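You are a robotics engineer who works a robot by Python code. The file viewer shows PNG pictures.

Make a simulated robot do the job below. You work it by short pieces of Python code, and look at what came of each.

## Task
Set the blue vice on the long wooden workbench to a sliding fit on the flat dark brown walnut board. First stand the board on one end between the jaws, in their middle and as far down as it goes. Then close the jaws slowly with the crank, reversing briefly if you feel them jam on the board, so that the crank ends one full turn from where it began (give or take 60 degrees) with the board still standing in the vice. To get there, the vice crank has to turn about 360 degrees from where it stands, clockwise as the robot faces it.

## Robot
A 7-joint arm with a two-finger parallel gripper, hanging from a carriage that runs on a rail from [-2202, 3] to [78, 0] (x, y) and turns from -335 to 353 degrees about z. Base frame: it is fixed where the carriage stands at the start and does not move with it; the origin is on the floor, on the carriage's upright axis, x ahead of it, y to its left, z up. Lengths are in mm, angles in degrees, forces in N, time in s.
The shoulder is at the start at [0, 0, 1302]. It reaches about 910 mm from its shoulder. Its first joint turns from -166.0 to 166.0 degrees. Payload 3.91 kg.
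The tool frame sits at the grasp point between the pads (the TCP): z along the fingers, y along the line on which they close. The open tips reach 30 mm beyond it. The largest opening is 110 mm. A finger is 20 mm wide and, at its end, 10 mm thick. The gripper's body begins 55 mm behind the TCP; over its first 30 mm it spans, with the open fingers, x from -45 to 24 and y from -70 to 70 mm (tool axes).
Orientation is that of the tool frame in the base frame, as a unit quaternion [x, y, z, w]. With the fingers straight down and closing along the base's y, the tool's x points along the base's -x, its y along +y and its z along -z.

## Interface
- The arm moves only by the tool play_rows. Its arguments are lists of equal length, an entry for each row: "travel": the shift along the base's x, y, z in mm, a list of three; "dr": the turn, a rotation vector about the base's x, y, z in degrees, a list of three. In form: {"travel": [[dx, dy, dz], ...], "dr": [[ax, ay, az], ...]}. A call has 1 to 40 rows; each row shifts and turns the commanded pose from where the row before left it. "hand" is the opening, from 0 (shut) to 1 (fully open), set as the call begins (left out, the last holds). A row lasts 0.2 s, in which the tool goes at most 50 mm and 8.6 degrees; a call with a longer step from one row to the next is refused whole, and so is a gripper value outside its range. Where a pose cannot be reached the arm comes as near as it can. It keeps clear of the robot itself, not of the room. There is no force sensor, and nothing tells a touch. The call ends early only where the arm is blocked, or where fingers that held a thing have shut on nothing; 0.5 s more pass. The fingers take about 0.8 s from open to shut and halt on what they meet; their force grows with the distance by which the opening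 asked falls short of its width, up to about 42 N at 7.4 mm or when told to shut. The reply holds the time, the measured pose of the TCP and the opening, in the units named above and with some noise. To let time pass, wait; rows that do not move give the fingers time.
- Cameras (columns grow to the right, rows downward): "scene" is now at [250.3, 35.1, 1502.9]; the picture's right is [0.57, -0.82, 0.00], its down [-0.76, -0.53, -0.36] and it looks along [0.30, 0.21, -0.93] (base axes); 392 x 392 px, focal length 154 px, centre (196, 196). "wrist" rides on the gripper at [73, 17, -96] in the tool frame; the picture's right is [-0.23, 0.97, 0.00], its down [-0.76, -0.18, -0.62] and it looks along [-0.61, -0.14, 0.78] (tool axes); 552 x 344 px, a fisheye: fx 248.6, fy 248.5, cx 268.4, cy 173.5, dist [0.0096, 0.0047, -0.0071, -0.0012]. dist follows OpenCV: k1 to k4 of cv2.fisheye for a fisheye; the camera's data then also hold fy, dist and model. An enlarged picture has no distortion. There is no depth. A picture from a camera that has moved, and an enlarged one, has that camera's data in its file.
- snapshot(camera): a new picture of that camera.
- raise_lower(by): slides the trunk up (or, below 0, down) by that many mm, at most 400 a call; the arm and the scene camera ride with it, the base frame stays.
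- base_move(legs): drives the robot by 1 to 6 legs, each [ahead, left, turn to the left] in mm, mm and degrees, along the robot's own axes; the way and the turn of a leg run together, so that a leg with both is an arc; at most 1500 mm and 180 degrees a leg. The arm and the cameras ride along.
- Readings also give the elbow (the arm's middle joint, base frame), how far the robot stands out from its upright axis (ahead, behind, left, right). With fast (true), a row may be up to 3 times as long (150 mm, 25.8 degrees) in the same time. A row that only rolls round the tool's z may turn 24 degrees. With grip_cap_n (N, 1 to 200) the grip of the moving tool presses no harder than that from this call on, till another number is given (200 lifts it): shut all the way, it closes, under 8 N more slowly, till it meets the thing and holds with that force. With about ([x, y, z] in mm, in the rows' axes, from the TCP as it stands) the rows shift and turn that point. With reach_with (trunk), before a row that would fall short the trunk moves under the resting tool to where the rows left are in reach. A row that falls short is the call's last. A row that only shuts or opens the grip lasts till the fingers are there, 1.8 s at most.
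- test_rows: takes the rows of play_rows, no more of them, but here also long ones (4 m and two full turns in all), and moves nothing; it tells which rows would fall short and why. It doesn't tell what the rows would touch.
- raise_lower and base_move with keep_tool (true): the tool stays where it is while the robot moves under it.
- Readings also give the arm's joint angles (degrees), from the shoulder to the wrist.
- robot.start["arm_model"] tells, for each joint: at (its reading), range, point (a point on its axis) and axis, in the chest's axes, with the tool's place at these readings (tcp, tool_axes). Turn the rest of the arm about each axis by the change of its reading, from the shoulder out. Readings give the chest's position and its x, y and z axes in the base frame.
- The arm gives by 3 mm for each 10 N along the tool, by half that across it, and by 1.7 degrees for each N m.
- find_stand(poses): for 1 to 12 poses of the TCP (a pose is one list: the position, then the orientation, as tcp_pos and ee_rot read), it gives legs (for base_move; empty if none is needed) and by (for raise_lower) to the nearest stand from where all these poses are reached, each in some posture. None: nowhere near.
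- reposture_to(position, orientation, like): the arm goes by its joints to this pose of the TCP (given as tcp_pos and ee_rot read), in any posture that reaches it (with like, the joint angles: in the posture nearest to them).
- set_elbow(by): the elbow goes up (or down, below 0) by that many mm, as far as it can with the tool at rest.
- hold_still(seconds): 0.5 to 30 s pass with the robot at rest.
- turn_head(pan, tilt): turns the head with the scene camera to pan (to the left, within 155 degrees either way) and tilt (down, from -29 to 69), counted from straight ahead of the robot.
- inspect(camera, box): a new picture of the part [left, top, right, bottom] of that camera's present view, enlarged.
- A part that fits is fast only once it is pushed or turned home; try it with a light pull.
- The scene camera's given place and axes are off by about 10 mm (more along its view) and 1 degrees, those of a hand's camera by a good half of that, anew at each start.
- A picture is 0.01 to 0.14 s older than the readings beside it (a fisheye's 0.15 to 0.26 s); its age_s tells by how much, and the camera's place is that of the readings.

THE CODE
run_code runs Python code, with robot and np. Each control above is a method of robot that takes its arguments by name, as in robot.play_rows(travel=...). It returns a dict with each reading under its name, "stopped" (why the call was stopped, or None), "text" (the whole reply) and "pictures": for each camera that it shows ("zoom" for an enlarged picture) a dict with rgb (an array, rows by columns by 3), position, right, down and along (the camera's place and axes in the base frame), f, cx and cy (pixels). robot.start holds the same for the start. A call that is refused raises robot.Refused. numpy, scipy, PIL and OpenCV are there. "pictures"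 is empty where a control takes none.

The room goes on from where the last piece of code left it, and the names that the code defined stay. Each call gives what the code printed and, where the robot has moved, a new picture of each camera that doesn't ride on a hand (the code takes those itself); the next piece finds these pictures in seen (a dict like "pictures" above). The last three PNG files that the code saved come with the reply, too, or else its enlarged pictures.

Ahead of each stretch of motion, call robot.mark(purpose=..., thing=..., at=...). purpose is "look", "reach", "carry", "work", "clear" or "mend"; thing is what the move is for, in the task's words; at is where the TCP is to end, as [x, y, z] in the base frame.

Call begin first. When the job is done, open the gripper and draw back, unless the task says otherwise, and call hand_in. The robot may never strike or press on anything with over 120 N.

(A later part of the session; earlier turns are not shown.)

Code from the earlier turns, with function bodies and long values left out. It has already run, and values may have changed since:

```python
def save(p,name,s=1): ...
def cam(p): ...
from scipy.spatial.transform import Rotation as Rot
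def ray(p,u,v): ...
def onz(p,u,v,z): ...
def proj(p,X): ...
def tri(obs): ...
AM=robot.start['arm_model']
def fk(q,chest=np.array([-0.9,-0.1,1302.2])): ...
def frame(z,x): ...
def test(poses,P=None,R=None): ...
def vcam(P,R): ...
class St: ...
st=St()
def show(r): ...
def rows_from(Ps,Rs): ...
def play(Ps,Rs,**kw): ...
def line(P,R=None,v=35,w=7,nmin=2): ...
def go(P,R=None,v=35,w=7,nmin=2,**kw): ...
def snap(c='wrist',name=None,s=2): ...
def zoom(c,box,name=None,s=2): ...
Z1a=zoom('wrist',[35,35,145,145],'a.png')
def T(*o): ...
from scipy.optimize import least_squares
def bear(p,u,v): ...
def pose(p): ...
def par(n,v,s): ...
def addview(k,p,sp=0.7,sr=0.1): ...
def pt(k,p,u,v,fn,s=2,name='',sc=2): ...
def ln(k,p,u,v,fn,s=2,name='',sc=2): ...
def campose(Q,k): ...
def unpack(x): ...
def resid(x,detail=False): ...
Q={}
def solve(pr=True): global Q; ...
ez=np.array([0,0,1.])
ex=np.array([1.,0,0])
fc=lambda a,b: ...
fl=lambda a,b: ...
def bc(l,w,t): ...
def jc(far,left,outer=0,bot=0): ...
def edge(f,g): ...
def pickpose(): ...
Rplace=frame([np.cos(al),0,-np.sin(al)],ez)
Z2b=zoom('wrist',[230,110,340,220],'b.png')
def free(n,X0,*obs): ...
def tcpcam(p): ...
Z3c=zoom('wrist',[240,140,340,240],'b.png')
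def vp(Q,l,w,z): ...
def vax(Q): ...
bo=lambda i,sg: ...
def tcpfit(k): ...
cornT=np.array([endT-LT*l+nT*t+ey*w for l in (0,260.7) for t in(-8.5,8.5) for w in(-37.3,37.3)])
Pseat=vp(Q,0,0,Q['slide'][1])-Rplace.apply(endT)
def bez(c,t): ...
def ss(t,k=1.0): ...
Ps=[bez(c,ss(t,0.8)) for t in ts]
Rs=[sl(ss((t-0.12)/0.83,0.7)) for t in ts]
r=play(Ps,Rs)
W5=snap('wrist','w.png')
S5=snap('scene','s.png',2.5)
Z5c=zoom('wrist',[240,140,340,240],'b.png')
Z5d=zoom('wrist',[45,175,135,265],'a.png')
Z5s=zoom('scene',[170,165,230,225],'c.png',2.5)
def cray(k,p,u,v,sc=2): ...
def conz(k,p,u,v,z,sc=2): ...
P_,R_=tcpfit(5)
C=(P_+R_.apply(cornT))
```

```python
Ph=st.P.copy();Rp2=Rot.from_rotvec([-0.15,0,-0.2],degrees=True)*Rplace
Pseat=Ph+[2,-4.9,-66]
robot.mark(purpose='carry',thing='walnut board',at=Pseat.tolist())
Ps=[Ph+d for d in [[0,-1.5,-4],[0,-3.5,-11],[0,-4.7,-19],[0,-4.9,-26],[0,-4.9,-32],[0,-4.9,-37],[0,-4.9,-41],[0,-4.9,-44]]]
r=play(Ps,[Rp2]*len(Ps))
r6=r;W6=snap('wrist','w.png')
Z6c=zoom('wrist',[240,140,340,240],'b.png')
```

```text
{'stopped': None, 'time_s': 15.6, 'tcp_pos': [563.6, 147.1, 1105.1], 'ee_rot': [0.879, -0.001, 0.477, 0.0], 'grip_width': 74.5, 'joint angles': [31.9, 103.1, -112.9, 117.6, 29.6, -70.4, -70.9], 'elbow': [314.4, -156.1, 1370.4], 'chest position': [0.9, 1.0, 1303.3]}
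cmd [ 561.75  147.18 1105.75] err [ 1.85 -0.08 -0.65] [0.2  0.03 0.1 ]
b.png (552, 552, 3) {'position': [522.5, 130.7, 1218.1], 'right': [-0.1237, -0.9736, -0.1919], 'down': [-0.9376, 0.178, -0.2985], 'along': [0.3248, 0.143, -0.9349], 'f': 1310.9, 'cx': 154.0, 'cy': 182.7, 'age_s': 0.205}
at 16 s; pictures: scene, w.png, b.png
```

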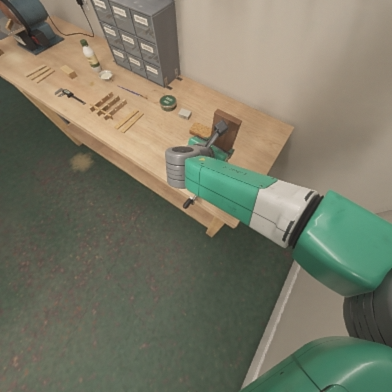

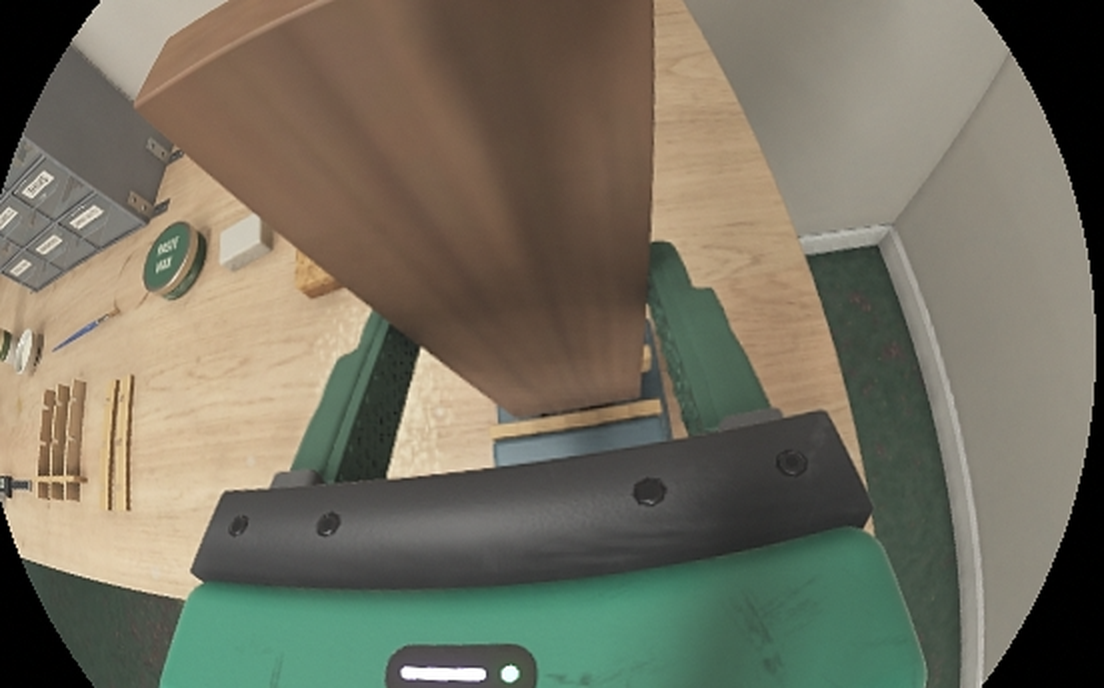

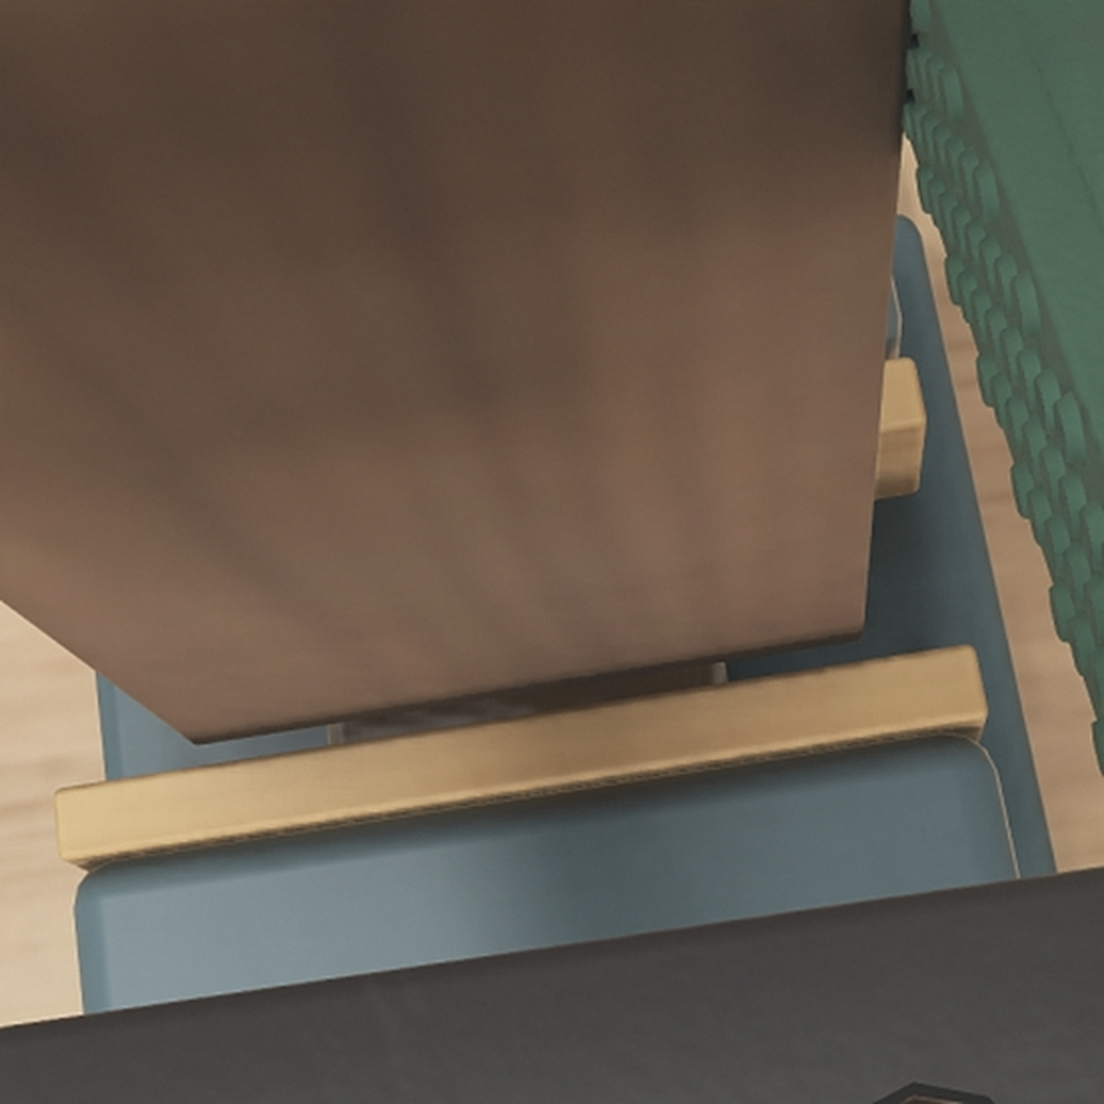

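```python
addview(6,W6,1.0,0.12)
for u,v,c in [(53,788,(-1,1)),(59,865,(-1,1,1)),(974,644,(-1,-1)),(988,724,(-1,-1,1)),(927,426,(1,-1)),(914,357,(1,-1,1)),(918,493,(1,-1,0,1))]: pt(6,Z6c,u,v,jc(*c),2.5,f'j{c}')
for u,v,sg in [(327,730,1),(726,670,-1)]: ln(6,Z6c,u,v,lambda Q,sg=sg:(vp(Q,0,sg*Q['slide'][0],Q['slide'][1]),vax(Q)),4,'slide')
import io,contextlib
def qsolve(keys):
    b=io.StringIO()
    with contextlib.redirect_stdout(b): solve()
    print('\n'.join(l for l in b.getvalue().splitlines() if l.split()[0] in keys+['cost']))
qsolve(['jaw','slide','vt6','vr6','dt','dr','zb'])
P_,R_=tcpfit(6);print(P_,(R_*Rplace.inv()).as_rotvec(degrees=True));C=(P_+R_.apply(cornT));print(C)
print(conz(6,Z6c,197,745,C[0,2]),conz(6,Z6c,863,639,C[1,2]))
```

```text
dt [  3.23  -3.33 -10.57] +- [0.27 0.52 1.11]
dr [ 0.05  0.21 -0.15] +- [0.09 0.08 0.06]
zb [879.1] +- [1.23]
jaw [587.06 150.44 952.65  -0.21  99.64  24.45   7.91  28.94] +- [1.   0.69 1.3  0.11 0.34 0.22 0.15 0.4 ]
slide [ 23.57 922.15] +- [0.2  1.49]
vt6 [ 0.14 -0.34  0.94] +- [0.72 0.76 0.77]
vr6 [-0.02 -0.02 -0.  ] +- [0.11 0.11 0.1 ]
cost 35.31404616964292 [(1, 'j(-1, -1)', 1.8), ('s0', 'slide', 1.7)]
[ 563.39  147.52 1105.56] [0.08 0.   0.01]
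[[ 579.55  185.04  942.13]
 [ 579.56  110.45  942.03]
 [ 596.55  185.05  942.13]
 [ 596.56  110.45  942.03]
 [ 579.56  184.69 1202.83]
 [ 579.57  110.09 1202.73]
 [ 596.56  184.7  1202.83]
 [ 596.57  110.1  1202.73]]
[579.56 185.93 942.13] [579.49 111.11 942.03]
at 16 s; pictures: none, as the robot has not moved
```

```python
Ph=st.P.copy()
robot.mark(purpose='carry',thing='walnut board',at=(Ph+[1.2,1.8,-21.5]).tolist())
Ps=[Ph+d for d in [[0.4,0.7,-4],[0.8,1.4,-9],[1.1,1.8,-13],[1.2,1.8,-16],[1.2,1.8,-18.3],[1.2,1.8,-20],[1.2,1.8,-21.5]]]
r=play(Ps,[Rp2]*len(Ps))
r7=r;W7=snap('wrist','w.png')
Z7c=zoom('wrist',[235,140,335,240],'b.png');print(tcpcam(W7)[0],tcpcam(W6)[0])
```

```text
{'stopped': None, 'time_s': 17.4, 'tcp_pos': [563.1, 149.0, 1085.0], 'ee_rot': [0.879, -0.001, 0.477, 0.0], 'grip_width': 74.5, 'joint angles': [31.0, 100.8, -114.7, 116.4, 27.0, -70.6, -70.0], 'elbow': [318.5, -153.2, 1351.9], 'chest position': [0.9, 0.9, 1303.3]}
cmd [ 562.95  148.98 1084.25] err [0.15 0.02 0.75] [0.2  0.03 0.1 ]
b.png (552, 552, 3) {'position': [521.4, 132.3, 1198.9], 'right': [-0.124, -0.9732, -0.1935], 'down': [-0.9372, 0.179, -0.2995], 'along': [0.326, 0.1443, -0.9343], 'f': 1315.8, 'cx': 182.0, 'cy': 182.7, 'age_s': 0.186}
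[ 562.27  149.66 1085.49] [ 563.21  147.9  1104.61]
at 17 s; pictures: scene, w.png, b.png
```

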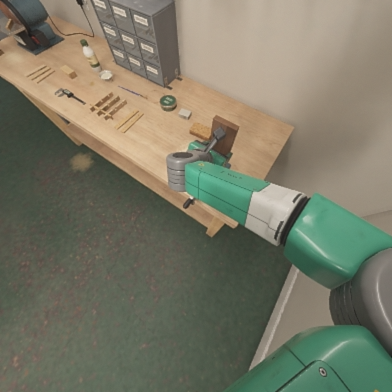

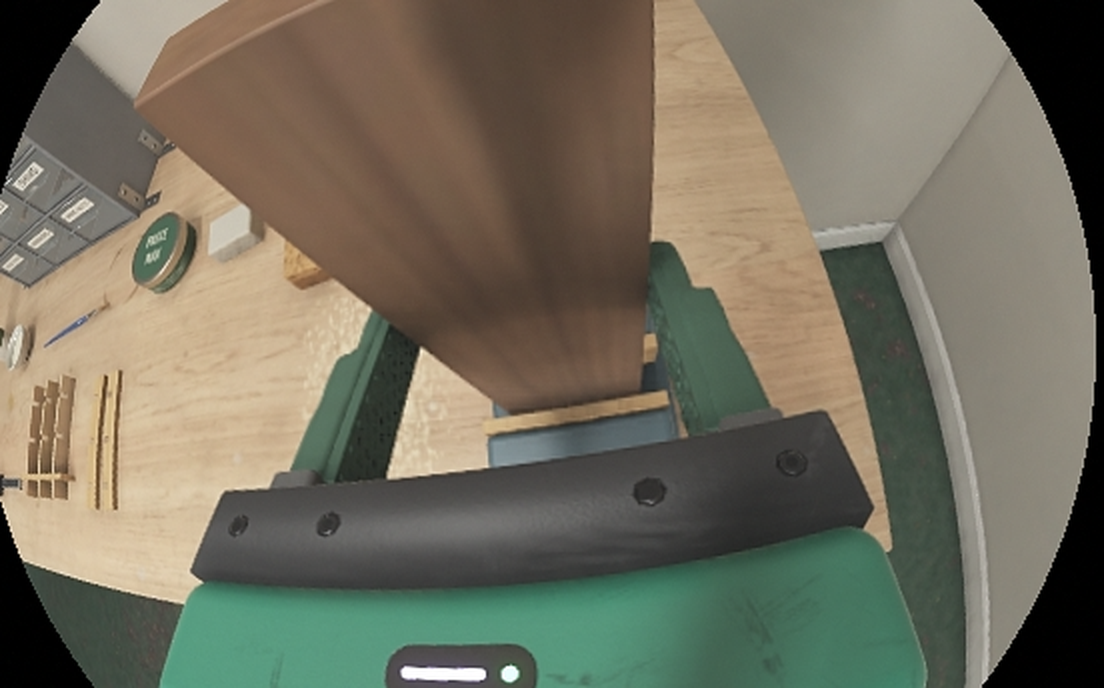

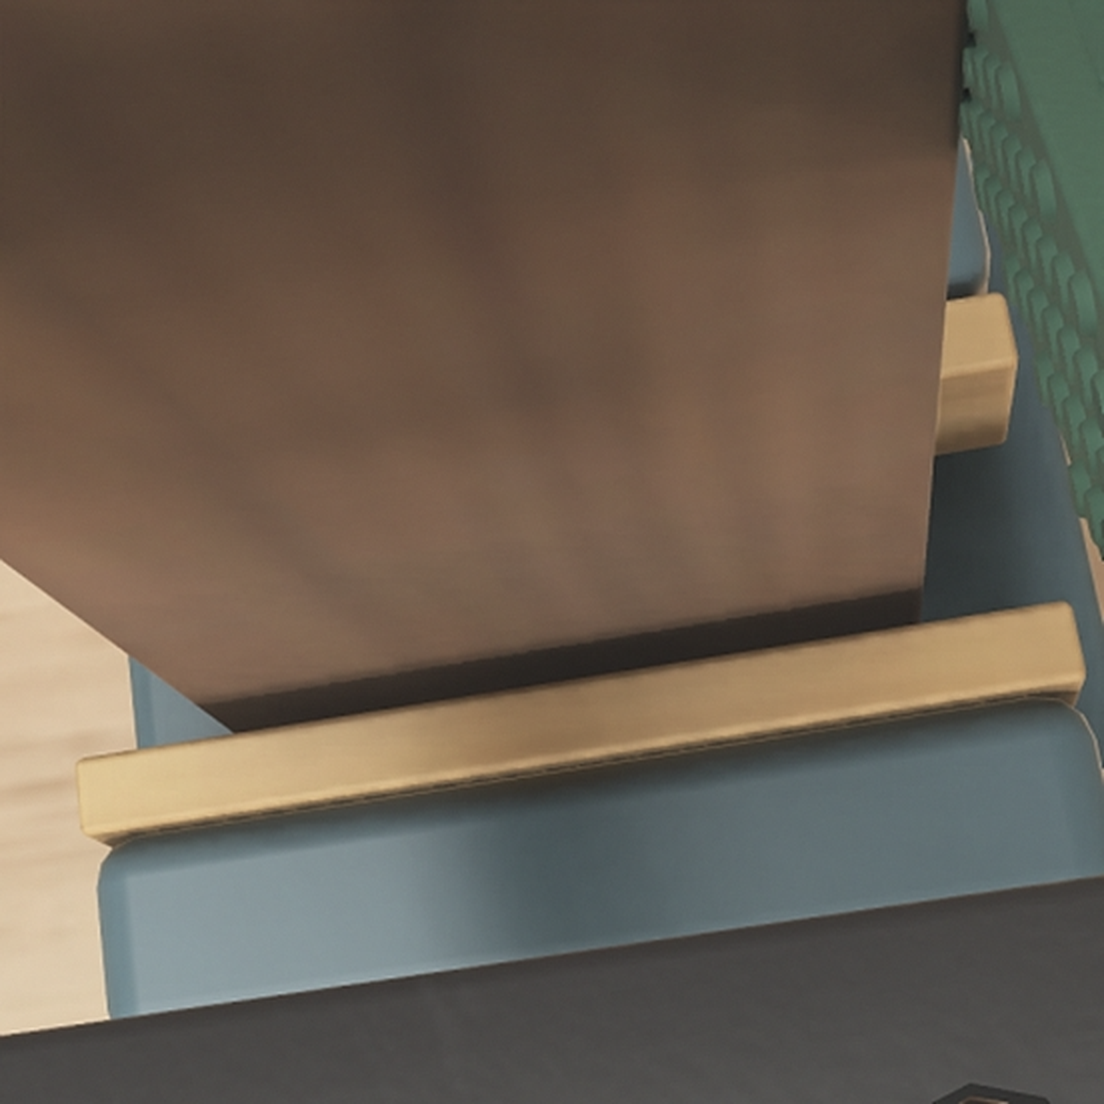

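```python
addview(7,W7,1.0,0.12)
for u,v,c in [(76,759,(-1,1)),(81,842,(-1,1,1)),(1070,600,(-1,-1)),(1087,686,(-1,-1,1)),(1019,365,(1,-1)),(1003,292,(1,-1,1)),(1007,442,(1,-1,0,1))]: pt(7,Z7c,u,v,jc(*c),2.5,f'j{c}')
qsolve(['jaw','slide','vt7','vr7','dt','dr','zb'])
P_,R_=tcpfit(7);print(P_,(R_*Rplace.inv()).as_rotvec(degrees=True));C=(P_+R_.apply(cornT));print(C[:4])
def mid(k,p,a,b,sc=2):
    o,d1=cray(k,p,*a,sc);_,d2=cray(k,p,*b,sc);d=d1+d2;return o,d/np.linalg.norm(d),np.arccos(d1@d2)
def tri2(*rs):
    A=np.zeros((3,3));b=np.zeros(3)
    for o,d,*_ in rs: M=np.eye(3)-np.outer(d,d);A+=M;b+=M@o
    X=np.linalg.solve(A,b);return X,[round(float(np.linalg.norm(np.cross(X-r_[0],r_[1]))),1) for r_ in rs],[round(float(np.linalg.norm(X-r_[0])*r_[2]),1) for r_ in rs if len(r_)>2]
print('handle wide',tri2(mid(1,Z1a,(222,355),(406,358)),mid('s0',Z5s,(223,633),(303,690),2.5)))
print('handle end',tri2(mid(1,Z1a,(196,277),(335,283)),mid('s0',Z5s,(207,675),(269,716),2.5)))
print('handle base',tri2(mid(1,Z1a,(366,533),(493,535)),mid('s0',Z5s,(306,541),(366,583),2.5)))
print('shaft at block',tri2(mid(1,Z1a,(670,688),(739,692)),mid('s0',Z5s,(452,442),(494,470),2.5)))
print('hub front',tri2(mid(1,Z1a,(524,463),(658,467)),mid('s0',Z5s,(337,605),(395,642),2.5)))
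print('arm top',tri2(cray(1,Z1a,428,575),cray('s0',Z5s,349,535,2.5)))
print('bench edge',conz(1,Z1a,0,455,879),conz(1,Z1a,1100,610,879))
```

```text
dt [  3.24  -3.38 -10.59] +- [0.26 0.52 1.1 ]
dr [ 0.04  0.21 -0.14] +- [0.08 0.08 0.06]
zb [879.16] +- [1.22]
jaw [586.78 150.45 952.79  -0.2   99.64  24.36   7.99  28.78] +- [0.95 0.6  1.28 0.1  0.33 0.19 0.13 0.39]
slide [ 23.57 922.29] +- [0.2  1.47]
vt7 [ 0.79  0.11 -0.27] +- [0.69 0.67 0.66]
vr7 [ 0.01 -0.02 -0.02] +- [0.11 0.11 0.1 ]
cost 38.35772560191215 [(1, 'j(-1, -1)', 1.8), ('s0', 'slide', 1.7)]
[ 563.11  149.77 1085.24] [ 0.19 -0.08 -0.04]
[[579.52 187.61 921.9 ]
 [579.47 113.01 921.65]
 [596.52 187.6  921.93]
 [596.47 113.   921.67]]
handle wide (array([384.2 , 150.89, 963.85]), [0.1, 0.1], [22.1, 22.0])
handle end (array([374.01, 150.76, 963.97]), [0.4, 0.4], [15.7, 16.5])
handle base (array([413.03, 151.07, 963.95]), [0.3, 0.3], [17.1, 16.7])
shaft at block (array([469.82, 150.44, 913.41]), [0.4, 0.4], [13.9, 12.8])
hub front (array([418.12, 148.01, 909.24]), [1.2, 1.2], [23.3, 17.1])
arm top (array([418.4 , 151.01, 970.01]), [0.4, 0.4], [])
bench edge [447.11  -6.51 879.  ] [448.29 244.58 879.  ]
at 17 s; pictures: none, as the robot has not moved
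```

```python
AX=np.array([381,151.1,913.7]);RAD=50.2
Rh=frame(ex,ez)
def Rroll(phi): return Rot.from_rotvec([phi,0,0],degrees=True)*Rh
def hp(th,dx=0): return AX+[dx,-RAD*np.sin(np.radians(th)),RAD*np.cos(np.radians(th))]
def trial(phi0,phi1,base=-180,off=(0,0,0)):
    off=np.array(off,float)
    Ps=[st.P+[-60,0,10],np.array([400,151,1050])+off*.5,hp(0,-60)+off,hp(0)+off];Rs=[st.R,Rot.from_rotvec([0,15,0],degrees=True)*Rroll(phi0/2),Rroll(phi0),Rroll(phi0)]
    for th in np.arange(15,361,15):
        Ps.append(hp(th)+off);Rs.append(Rroll(np.clip(base+th,phi0,phi1)))
    tr,dr,_,_=rows_from(Ps,Rs)
    print(phi0,phi1,off,robot.test_rows(travel=tr,dr=dr)['text'][:420].replace('\n',' | '))
trial(0,0,0)
trial(0,360,0)
trial(-180,180)
trial(-150,150)
trial(-150,180,off=(300,0,0))
trial(-180,180,off=(300,0,0))
trial(-150,180,off=(0,0,-180))
trial(-150,180,off=(200,0,0))
```

```text
0 0 [0. 0. 0.] every row is in reach
0 360 [0. 0. 0.] every row is in reach
-180 180 [0. 0. 0.] would fall short: row 3, 4, 5, 6, 7, 8, 9 (row 3: joint 3, 6 at its end (1 is at the shoulder); short by 93.0 mm and 72.0 degrees; another posture of the arm reaches the last pose; with reach_with the robot looks for a place from which the rows are in reach)
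-150 150 [0. 0. 0.] would fall short: row 3, 4, 5, 6, 7, 8, 9 (row 3: joint 6, 7 at its end (1 is at the shoulder); short by 73.0 mm and 47.0 degrees; another posture of the arm reaches the last pose; with reach_with the robot looks for a place from which the rows are in reach)
-150 180 [300.   0.   0.] would fall short: row 3, 4, 5, 6 (row 3: joint 3, 7 at its end (1 is at the shoulder); short by 16.0 mm and 11.0 degrees; another posture of the arm reaches the last pose; with reach_with the robot looks for a place from which the rows are in reach)
-180 180 [300.   0.   0.] would fall short: row 3, 4, 5, 6 (row 3: joint 3, 7 at its end (1 is at the shoulder); short by 51.0 mm and 41.0 degrees; another posture of the arm reaches the last pose; with reach_with the robot looks for a place from which the rows are in reach)
-150 180 [   0.    0. -180.] would fall short: row 3, 4, 5, 6, 7, 8 (row 3: joint 3, 6, 7 at its end (1 is at the shoulder); short by 77.0 mm and 30.0 degrees; another posture of the arm reaches the last pose; with reach_with the robot looks for a place from which the rows are in reach)
-150 180 [200.   0.   0.] would fall short: row 3, 4, 5, 6, 7 (row 3: joint 3, 7 at its end (1 is at the shoulder); short by 14.0 mm and 12.0 degrees; another posture of the arm reaches the last pose; with reach_with the robot looks for a place from which the rows are in reach)
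at 17 s; pictures: scene
```

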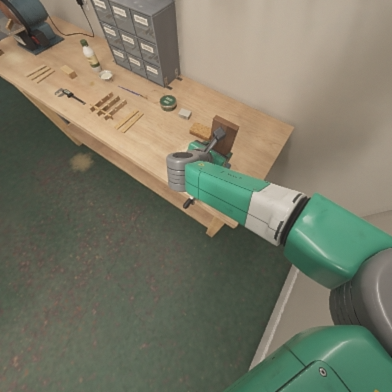

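```python
print('wall',conz('s0',S5,765,572,0,2.5),conz('s0',S5,598,975,0,2.5))
lo,hi=np.array(AM['range']).T
def ik(P,R,q0):
    def f(q):
        p,M,_=fk(q);return np.concatenate([p-P,5*(Rot.from_matrix(M)*R.inv()).as_rotvec(degrees=True),0.05*(q-q0)])
    s=least_squares(f,np.clip(q0,lo+.1,hi-.1),bounds=(lo,hi));return s.x,np.linalg.norm(s.fun[:6])
q=np.array(r7['joint angles'])
for p,R in zip(*line(hp(0,-60),Rh)): q,e=ik(p,R,q)
print(q,fk(q)[2][3])
for th in range(0,361,10):
    q,e=ik(hp(th),Rroll(th),q)
    if th%30==0: print(th,q.round(),fk(q)[2][3].round(),round(e,1))
```

```text
wall [1074.91 -724.39    0.  ] [-283.43 -724.03    0.  ]
[  35.74   57.46 -145.86  125.27  -53.48 -115.    -73.38] [ 241.23 -148.25 1084.83]
0 [  37.   61. -140.  121.  -48. -107.  -71.] [ 251. -157. 1102.] 0.0
30 [  46.   58. -142.  121.  -54. -100.  -42.] [ 215. -191. 1091.] 0.0
60 [  54.   56. -145.  119.  -58.  -94.  -12.] [ 181. -210. 1077.] 0.0
90 [  59.   52. -146.  115.  -63.  -89.   19.] [ 151. -213. 1058.] 0.0
120 [  63.   47. -146.  110.  -67.  -84.   50.] [ 127. -202. 1036.] 0.0
150 [  65.   41. -146.  106.  -70.  -81.   79.] [ 109. -182. 1015.] 0.0
180 [  66.   36. -144.  103.  -73.  -78.  107.] [  94. -158.  996.] 0.0
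210 [  67.   31. -143.  102.  -75.  -76.  133.] [  82. -138.  983.] 0.0
240 [  69.   28. -142.  104.  -75.  -74.  159.] [  72. -124.  975.] 0.0
270 [  85.   22. -147.  112.  -73.  -66.  172.] [  29. -102.  961.] 29.5
300 [  98.   18. -147.  123.  -53.  -57.  172.] [  8. -80. 954.] 92.6
330 [ 120.   20. -147.  126.  -17.  -33.  172.] [-29. -91. 958.] 137.4
360 [ 128.   26. -147.  117.   21.   -3.  172.] [ -63. -112.  968.] 145.8
at 17 s; pictures: none, as the robot has not moved
```

```python
def sols(P,R,n=60,chest=np.array([0.9,0.9,1303.3])):
    rng=np.random.default_rng(0);out=[]
    for i in range(n):
        q0=rng.uniform(lo,hi)
        def f(q):
            p,M,_=fk(q,chest);return np.concatenate([p-P,5*(Rot.from_matrix(M)*R.inv()).as_rotvec(degrees=True),0.003*(q-q0)])
        s=least_squares(f,q0,bounds=(lo,hi),max_nfev=40)
        if np.linalg.norm(s.fun[:6])<3: out.append(s.x)
    return out
for th in (270,300,330,360):
    print(th)
    for q in sorted([q for q in sols(hp(th),Rroll(th),70) if q[6]>60],key=lambda q:q[0])[::2]: print('  ',q.round(),fk(q)[2][3].round())
```

```text
270
   [-139.   43.  135.  108.  -18.   14.   79.] [-152.  166. 1024.]
   [-135.   46.  135.  108.  -36.   16.   94.] [-149.  187. 1036.]
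   [-127.   51.  136.  108.  -58.   22.  111.] [-139.  223. 1060.]
   [-99.  72. 147. 108. -93.  53. 125.] [ -33.  326. 1160.]
   [ 45. -46. -45. 108. -36.  16.  94.] [-149.  187. 1036.]
   [ 55. -53. -43. 108. -62.  23. 114.] [-135.  232. 1066.]
300
   [-149.   39.  136.  113.   29.   10.   65.] [-158.  127. 1007.]
   [-142.   43.  135.  113.  -13.    9.  104.] [-159.  160. 1024.]
   [-122.   58.  137.  113.  -77.   26.  155.] [-131.  257. 1090.]
   [ 30. -38. -44. 113.  34.  11.  61.] [-158.  122. 1005.]
   [ 41. -45. -45. 113. -30.  11. 119.] [-158.  174. 1032.]
   [ 42. -46. -45. 113. -34.  11. 123.] [-158.  177. 1035.]
   [ 44. -47. -45. 113. -45.  12. 132.] [-156.  189. 1042.]
   [ 47. -49. -45. 113. -55.  15. 141.] [-153.  204. 1051.]
   [ 69. -66. -39. 113. -87.  39. 159.] [ -93.  300. 1131.]
330
   [-149.   40.  138.  118.   31.    6.   94.] [-164.  128. 1011.]
   [-146.   42.  137.  118.    0.    5.  123.] [-165.  143. 1019.]
   [-139.   46.  137.  118.  -52.    9.  172.] [-163.  175. 1036.]
   [ 22. -35. -39. 118.  66.  12.  63.] [-159.   90.  995.]
   [ 24. -36. -40. 118.  62.  11.  66.] [-161.   98.  998.]
   [ 30. -39. -42. 118.  40.   7.  86.] [-164.  122. 1008.]
   [ 33. -41. -42. 118.  19.   6. 105.] [-165.  135. 1014.]
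   [  37.   55. -137.  118.  129.  104.   76.] [ 235. -144. 1076.]
   [ 38. -44. -43. 118. -33.   6. 155.] [-164.  160. 1028.]
   [ 39. -45. -43. 118. -39.   7. 160.] [-164.  164. 1030.]
   [  48.   46. -137.  118.  121.   94.   68.] [ 177. -161. 1037.]
360
   [-153.   39.  143.  121.   48.    4.  110.] [-167.  112. 1006.]
   [-148.   41.  141.  121.  -16.    3.  172.] [-168.  132. 1015.]
   [-52. -25.   8. 121.  99.  46.  82.] [-69. -97. 965.]
   [-22. -26. -12. 121.  94.  33.  80.] [-116.  -39.  966.]
   [ 20. -35. -35. 121.  75.  10.  86.] [-164.   80.  994.]
   [ 22. -36. -36. 121.  70.   8.  90.] [-165.   90.  998.]
   [ 32. -41. -39. 121. -16.   3. 172.] [-168.  132. 1015.]
   [ 32. -41. -39. 121. -16.   3. 172.] [-168.  132. 1015.]
   [  47.   53. -139.  121.  124.   98.  102.] [ 199. -180. 1066.]
   [  74.   37. -144.  121.  111.   75.   91.] [  73. -179. 1001.]
   [  83.   34. -147.  121.  108.   69.   88.] [  40. -168.  989.]
at 17 s; pictures: none, as the robot has not moved
```

```python
trial(-132,180,off=(245,0,0))
robot.mark(purpose='clear',thing='walnut board',at=(st.P+[-245,0,0]).tolist())
r=play([st.P+[0,0,0.5]]*3,[st.R]*3,hand=1)
r8=r;W8=snap('wrist','w.png')
Z8c=zoom('wrist',[235,140,335,240],'b.png')
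```

```text
-132 180 [245.   0.   0.] every row is in reach
{'stopped': None, 'time_s': 18.3, 'tcp_pos': [565.3, 149.2, 1084.6], 'ee_rot': [0.879, -0.001, 0.477, 0.0], 'grip_width': 109.8, 'joint angles': [31.0, 100.8, -114.6, 116.6, 27.0, -70.7, -69.9], 'elbow': [318.7, -152.8, 1353.2], 'chest position': [1.0, 1.0, 1303.3]}
cmd [ 562.95  148.98 1084.75] err [ 2.35  0.22 -0.15] [0.2  0.03 0.1 ]
b.png (552, 552, 3) {'position': [522.5, 132.4, 1198.7], 'right': [-0.1257, -0.9736, -0.1907], 'down': [-0.9372, 0.1795, -0.2992], 'along': [0.3255, 0.1412, -0.935], 'f': 1315.8, 'cx': 182.0, 'cy': 182.7, 'age_s': 0.202}
at 18 s; pictures: scene, w.png, b.png
```

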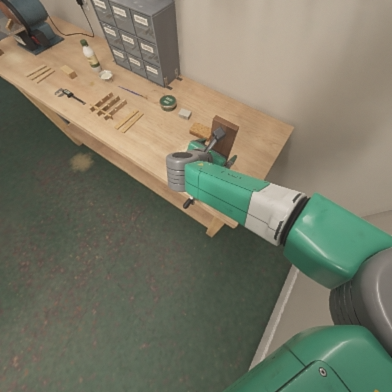

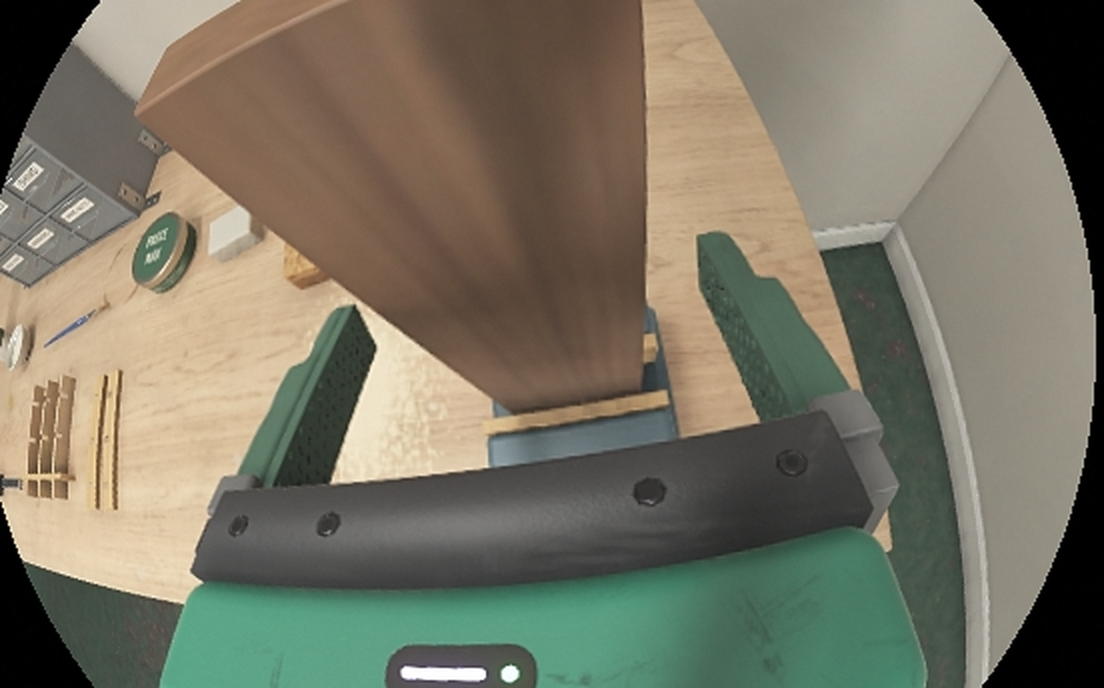

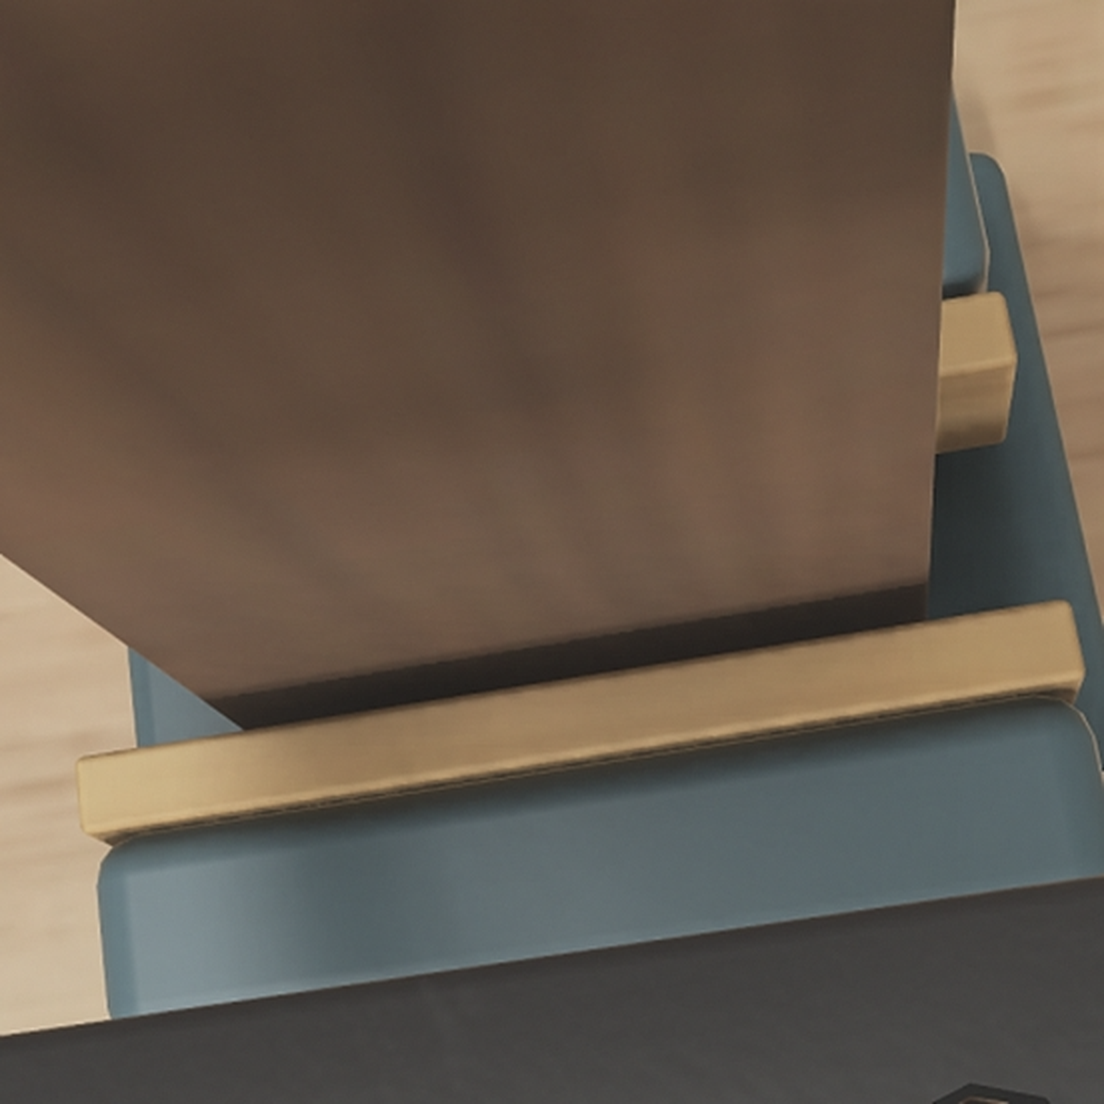

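```python
robot.mark(purpose='clear',thing='walnut board',at=(st.P+[-245,0,0]).tolist())
r=robot.base_move(legs=[[-245,0,0]]);print(r['text'])
r9=r;W9=snap('wrist','w.png');S9=snap('scene','s.png',2.5);print(tcpcam(W9)[0])
```

```text
time_s: 20.4
tcp_pos: [319.1, 147.8, 1085.4]
ee_rot: [0.879, -0.001, 0.477, 0.0]
grip_width: 109.8
joint angles: [31.0, 100.8, -114.7, 116.6, 27.0, -70.7, -69.9]
elbow: [73.6, -155.7, 1354.1]
trunk travel left (down, up): [-224.0, 356.0]
robot x, y, heading: [-243.7, 1.7, -0.3]
stands out: [594.0, 97.0, 219.0, 229.0]
chest position: [-246.1, 0.2, 1301.7]
chest axes: [[1.0, -0.0025, 0.0], [0.0025, 1.0, 0.0], [0.0, 0.0, 1.0]]
head pan, tilt: [34.9, 68.8]
[ 318.23  148.43 1084.19]
at 20 s; pictures: scene, w.png, s.png
```

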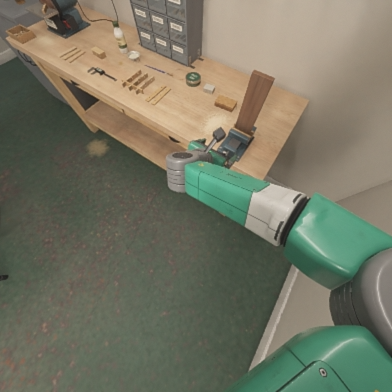

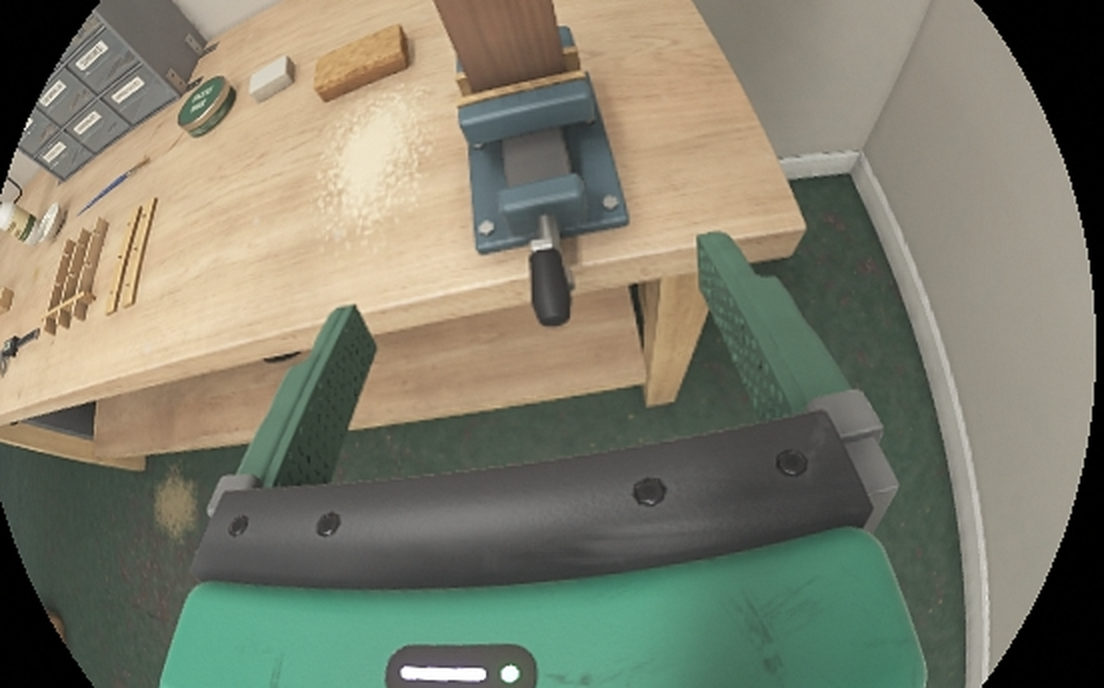

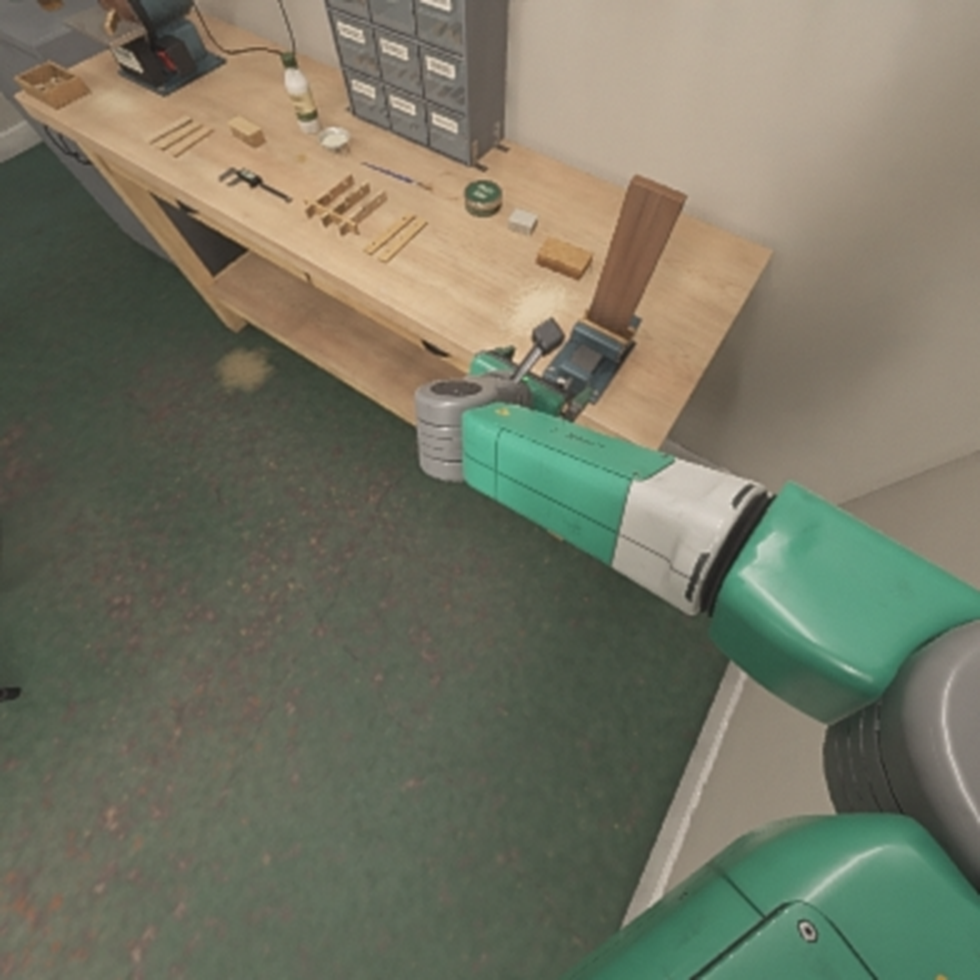

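```python
Z9a=zoom('wrist',[228,80,320,172],'a.png')
Z9b=zoom('wrist',[218,2,310,94],'b.png')
Z9s=zoom('scene',[200,65,305,170],'c.png',2.5)
```

```text
a.png (552, 552, 3) {'position': [277.4, 131.6, 1197.7], 'right': [-0.1277, -0.9734, -0.1902], 'down': [-0.9368, 0.1813, -0.2992], 'along': [0.3257, 0.14, -0.935], 'f': 1400.9, 'cx': 241.5, 'cy': 560.6, 'age_s': 0.182}
b.png (552, 552, 3) {'position': [277.4, 131.6, 1197.7], 'right': [-0.1277, -0.9734, -0.1902], 'down': [-0.9368, 0.1813, -0.2992], 'along': [0.3257, 0.14, -0.935], 'f': 1097.8, 'cx': 300.2, 'cy': 915.3, 'age_s': 0.182}
c.png (392, 392, 3) {'position': [5.2, 34.7, 1503.3], 'right': [0.5702, -0.8215, 0.0], 'down': [-0.7657, -0.5314, -0.3624], 'along': [0.2977, 0.2066, -0.932], 'f': 575.4, 'cx': -14.9, 'cy': 489.1, 'age_s': 0.139}
at 20 s; pictures: a.png, b.png, c.png
```

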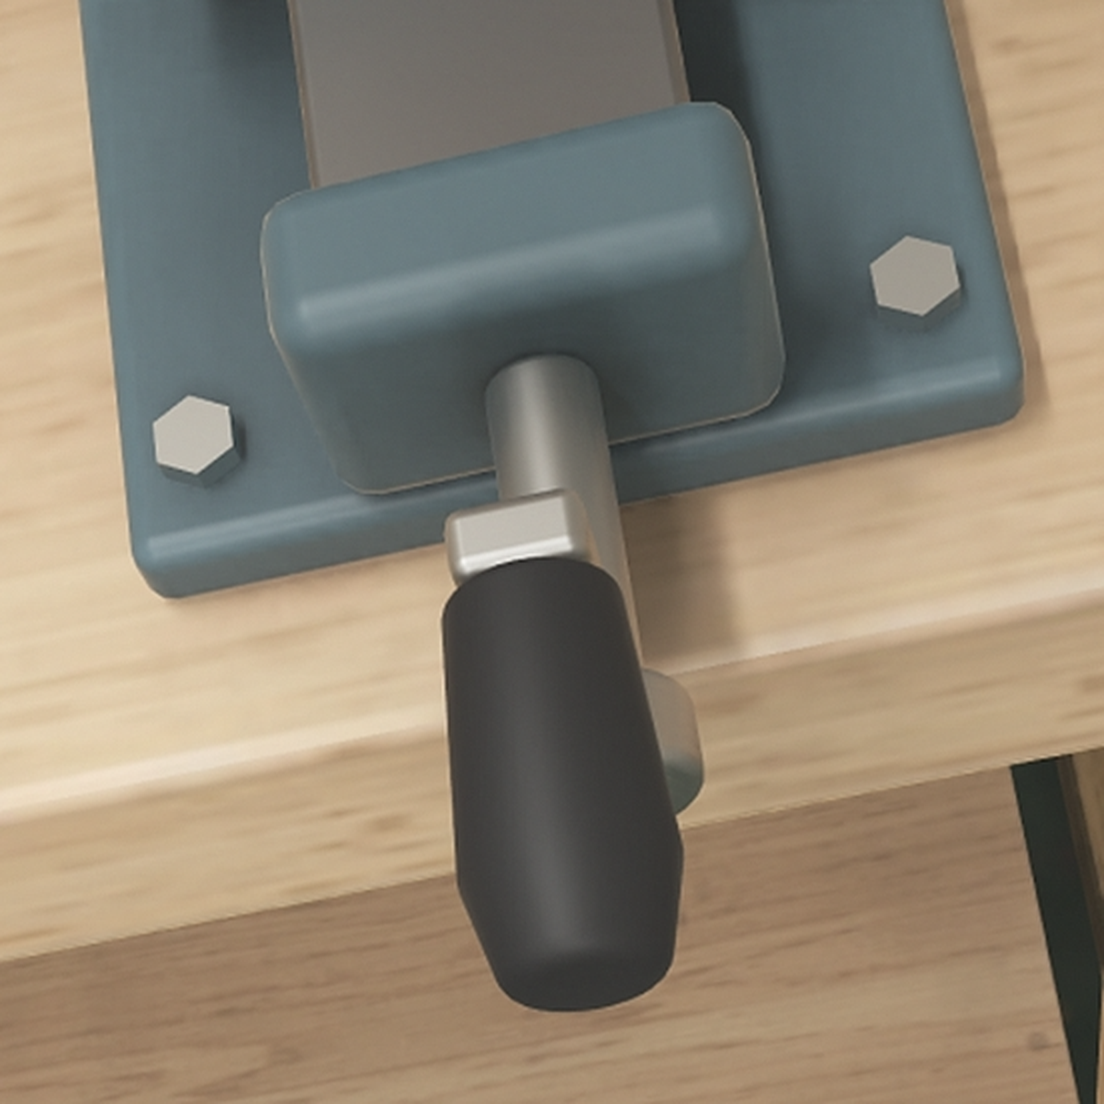

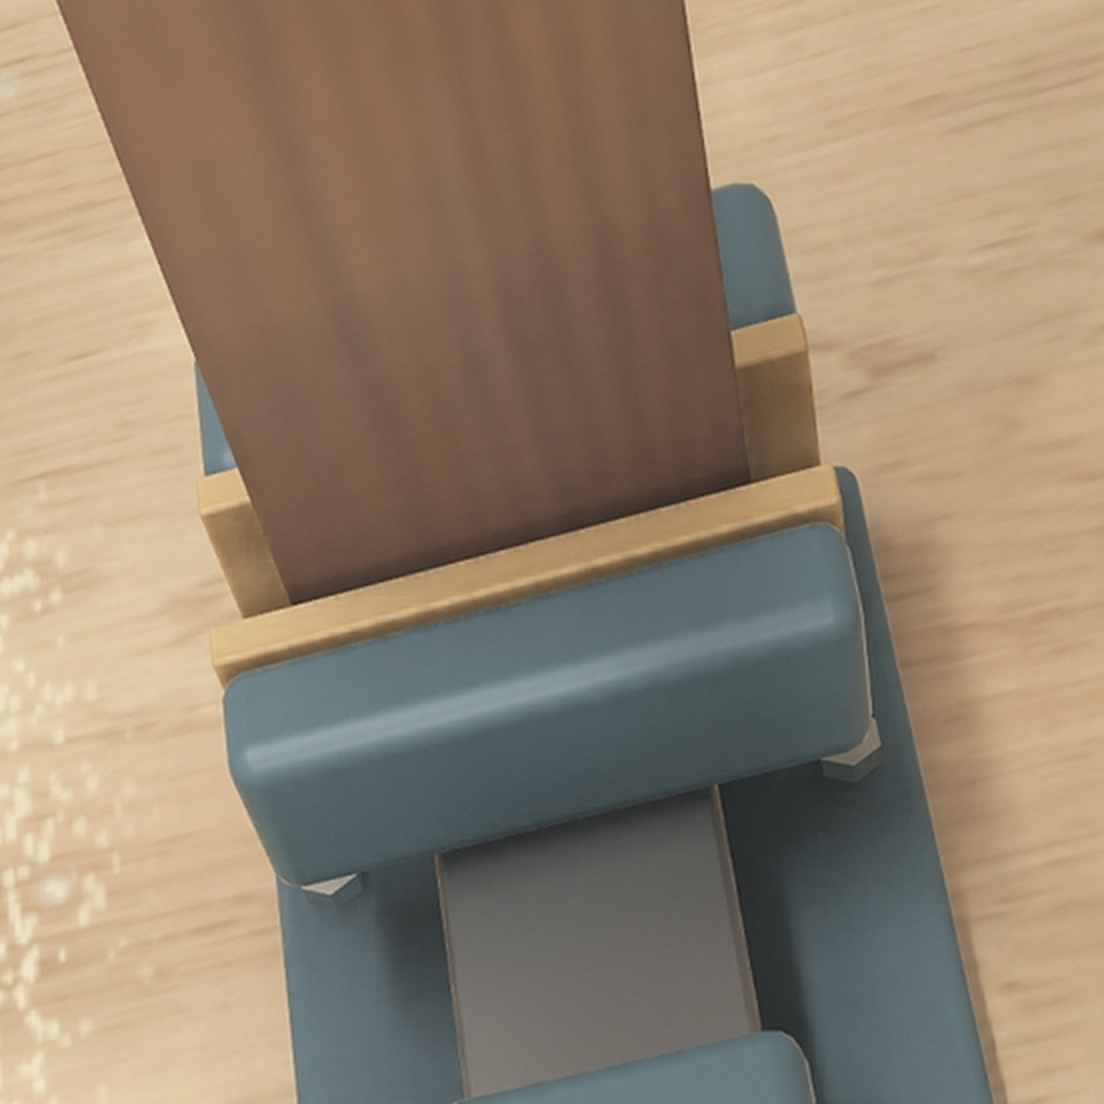

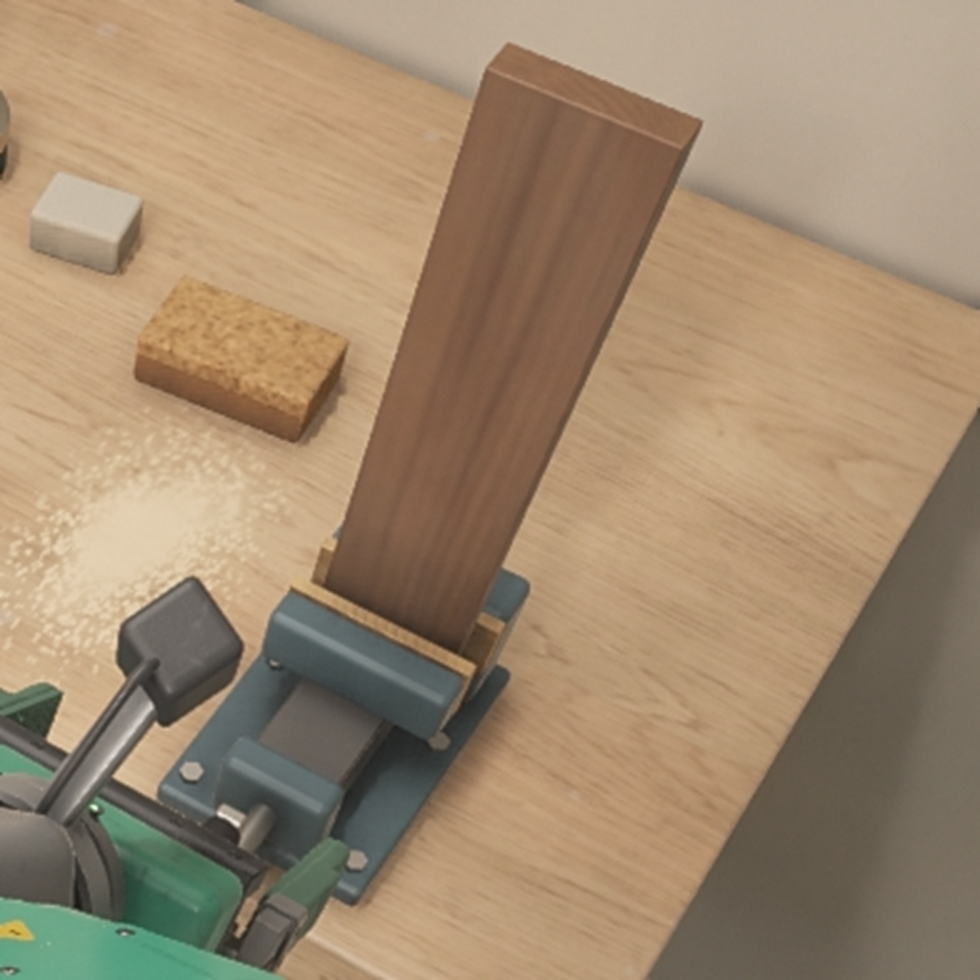

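```python
addview(9,W9,1.5,0.15)
for u,v,c in [(209,629,(-1,1)),(213,671,(-1,1,1)),(833,464,(-1,-1)),(841,503,(-1,-1,1)),(807,348,(1,-1)),(801,313,(1,-1,1)),(200,516,(1,1)),(197,478,(1,1,1))]: pt(9,Z9b,u,v,jc(*c),2.5,f'j{c}')
pt(9,Z9a,193,435,bo(0,1),2,'bolt');pt(9,Z9a,915,276,bo(0,-1),2,'bolt')
qsolve(['jaw','slide','vt9','vr9','dt','dr','zb'])
print('handle wide',tri2(mid(1,Z1a,(222,355),(406,358)),mid('s0',Z5s,(223,633),(303,690),2.5),mid(9,Z9a,(457,884),(684,851))))
print('handle end',tri2(mid(1,Z1a,(196,277),(335,283)),mid('s0',Z5s,(207,675),(269,716),2.5),mid(9,Z9a,(497,980),(672,957))))
print('handle base',tri2(mid(1,Z1a,(366,533),(493,535)),mid('s0',Z5s,(306,541),(366,583),2.5),mid(9,Z9a,(442,625),(624,595))))
print('shaft at block',tri2(mid(1,Z1a,(670,688),(739,692)),mid('s0',Z5s,(452,442),(494,470),2.5),mid(9,Z9a,(485,398),(598,378))))
print('arm top',tri2(cray(1,Z1a,428,575),cray('s0',Z5s,349,535,2.5),cray(9,Z9a,514,530)))
# shaft height near the hub from the side view
o,d,_=mid(1,Z1a,(590,537),(662,532));print(o+d*(150.9-o[1])/d[1]);o,d,_=mid(1,Z1a,(670,688),(739,692));print(o+d*(150.8-o[1])/d[1])
addview('s9',S9,0.5,0.05);Q['vts9']=np.zeros(3);Q['vrs9']=np.zeros(3)
print('board top',[conz('s9',Z9s,u,v,1182.5,2.5) for u,v in [(487,70),(683,151),(508,42),(703,122)]])
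st.P=st.P+[-245,-1,0]
PH0=-132
Ppre=hp(0,-60)
Ps,Rs=line(Ppre,Rroll(PH0),w=8)
for p,R in list(zip(Ps,Rs))[::3]: print(p.round(),(p+R.apply([[0,65,30],[0,-65,30],[82,22,-102]])).round().tolist())
P2=Ps[1::2]+[Ppre,hp(0,-3)]+[hp(t,-3) for t in range(15,361,15)];R2=Rs[1::2]+[Rroll(PH0)]*2+[Rroll(np.clip(t-180,PH0,180)) for t in range(15,361,15)]
tr,dr,_,_=rows_from(P2,R2);print(len(Ps),robot.test_rows(travel=tr,dr=dr)['text'])
```

```text
dt [  3.24  -3.31 -10.67] +- [0.25 0.51 1.09]
dr [ 0.05  0.2  -0.14] +- [0.08 0.08 0.06]
zb [879.17] +- [1.21]
jaw [586.75 150.44 952.83  -0.17  99.63  24.35   8.    28.72] +- [0.95 0.57 1.25 0.1  0.31 0.18 0.12 0.38]
slide [ 23.56 922.33] +- [0.2  1.45]
vt9 [-0.91  0.38  0.93] +- [0.94 0.94 0.97]
vr9 [ 0.08  0.   -0.05] +- [0.12 0.13 0.11]
cost 40.12626776622841 [(1, 'j(-1, -1)', 1.8), ('s0', 'slide', 1.7)]
handle wide (array([384.44, 150.83, 963.99]), [0.1, 0.3, 0.4], [22.1, 22.0, 21.9])
handle end (array([374.15, 150.79, 964.09]), [0.6, 0.5, 0.3], [15.7, 16.5, 16.6])
handle base (array([413.13, 150.88, 963.77]), [0.3, 0.2, 0.1], [17.1, 16.6, 18.2])
shaft at block (array([470.01, 150.49, 913.88]), [0.8, 0.3, 0.6], [13.9, 12.7, 14.0])
arm top (array([418.53, 150.87, 969.95]), [0.4, 0.4, 0.1], [])
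[430.1  150.9  913.85]
[469.04 150.8  914.  ]
board top [array([ 580.35,  186.29, 1182.5 ]), array([ 579.51,  112.06, 1182.5 ]), array([ 598.71,  187.22, 1182.5 ]), array([ 597.6 ,  112.62, 1182.5 ])]
[ 318.  148. 1081.] [[344.0, 83.0, 1069.0], [342.0, 212.0, 1061.0], [276.0, 133.0, 1207.0]]
[ 318.  148. 1067.] [[350.0, 84.0, 1073.0], [339.0, 207.0, 1032.0], [273.0, 163.0, 1191.0]]
[ 319.  149. 1049.] [[356.0, 94.0, 1077.0], [336.0, 194.0, 996.0], [265.0, 198.0, 1159.0]]
[ 319.  149. 1028.] [[359.0, 114.0, 1075.0], [336.0, 174.0, 963.0], [253.0, 230.0, 1110.0]]
[ 320.  150. 1007.] [[360.0, 140.0, 1065.0], [338.0, 149.0, 937.0], [239.0, 246.0, 1050.0]]
[320. 151. 987.] [[357.0, 167.0, 1046.0], [343.0, 128.0, 923.0], [228.0, 246.0, 991.0]]
[321. 151. 971.] [[353.0, 186.0, 1024.0], [348.0, 113.0, 917.0], [221.0, 235.0, 945.0]]
21 every row is in reach
at 20 s; pictures: scene
```

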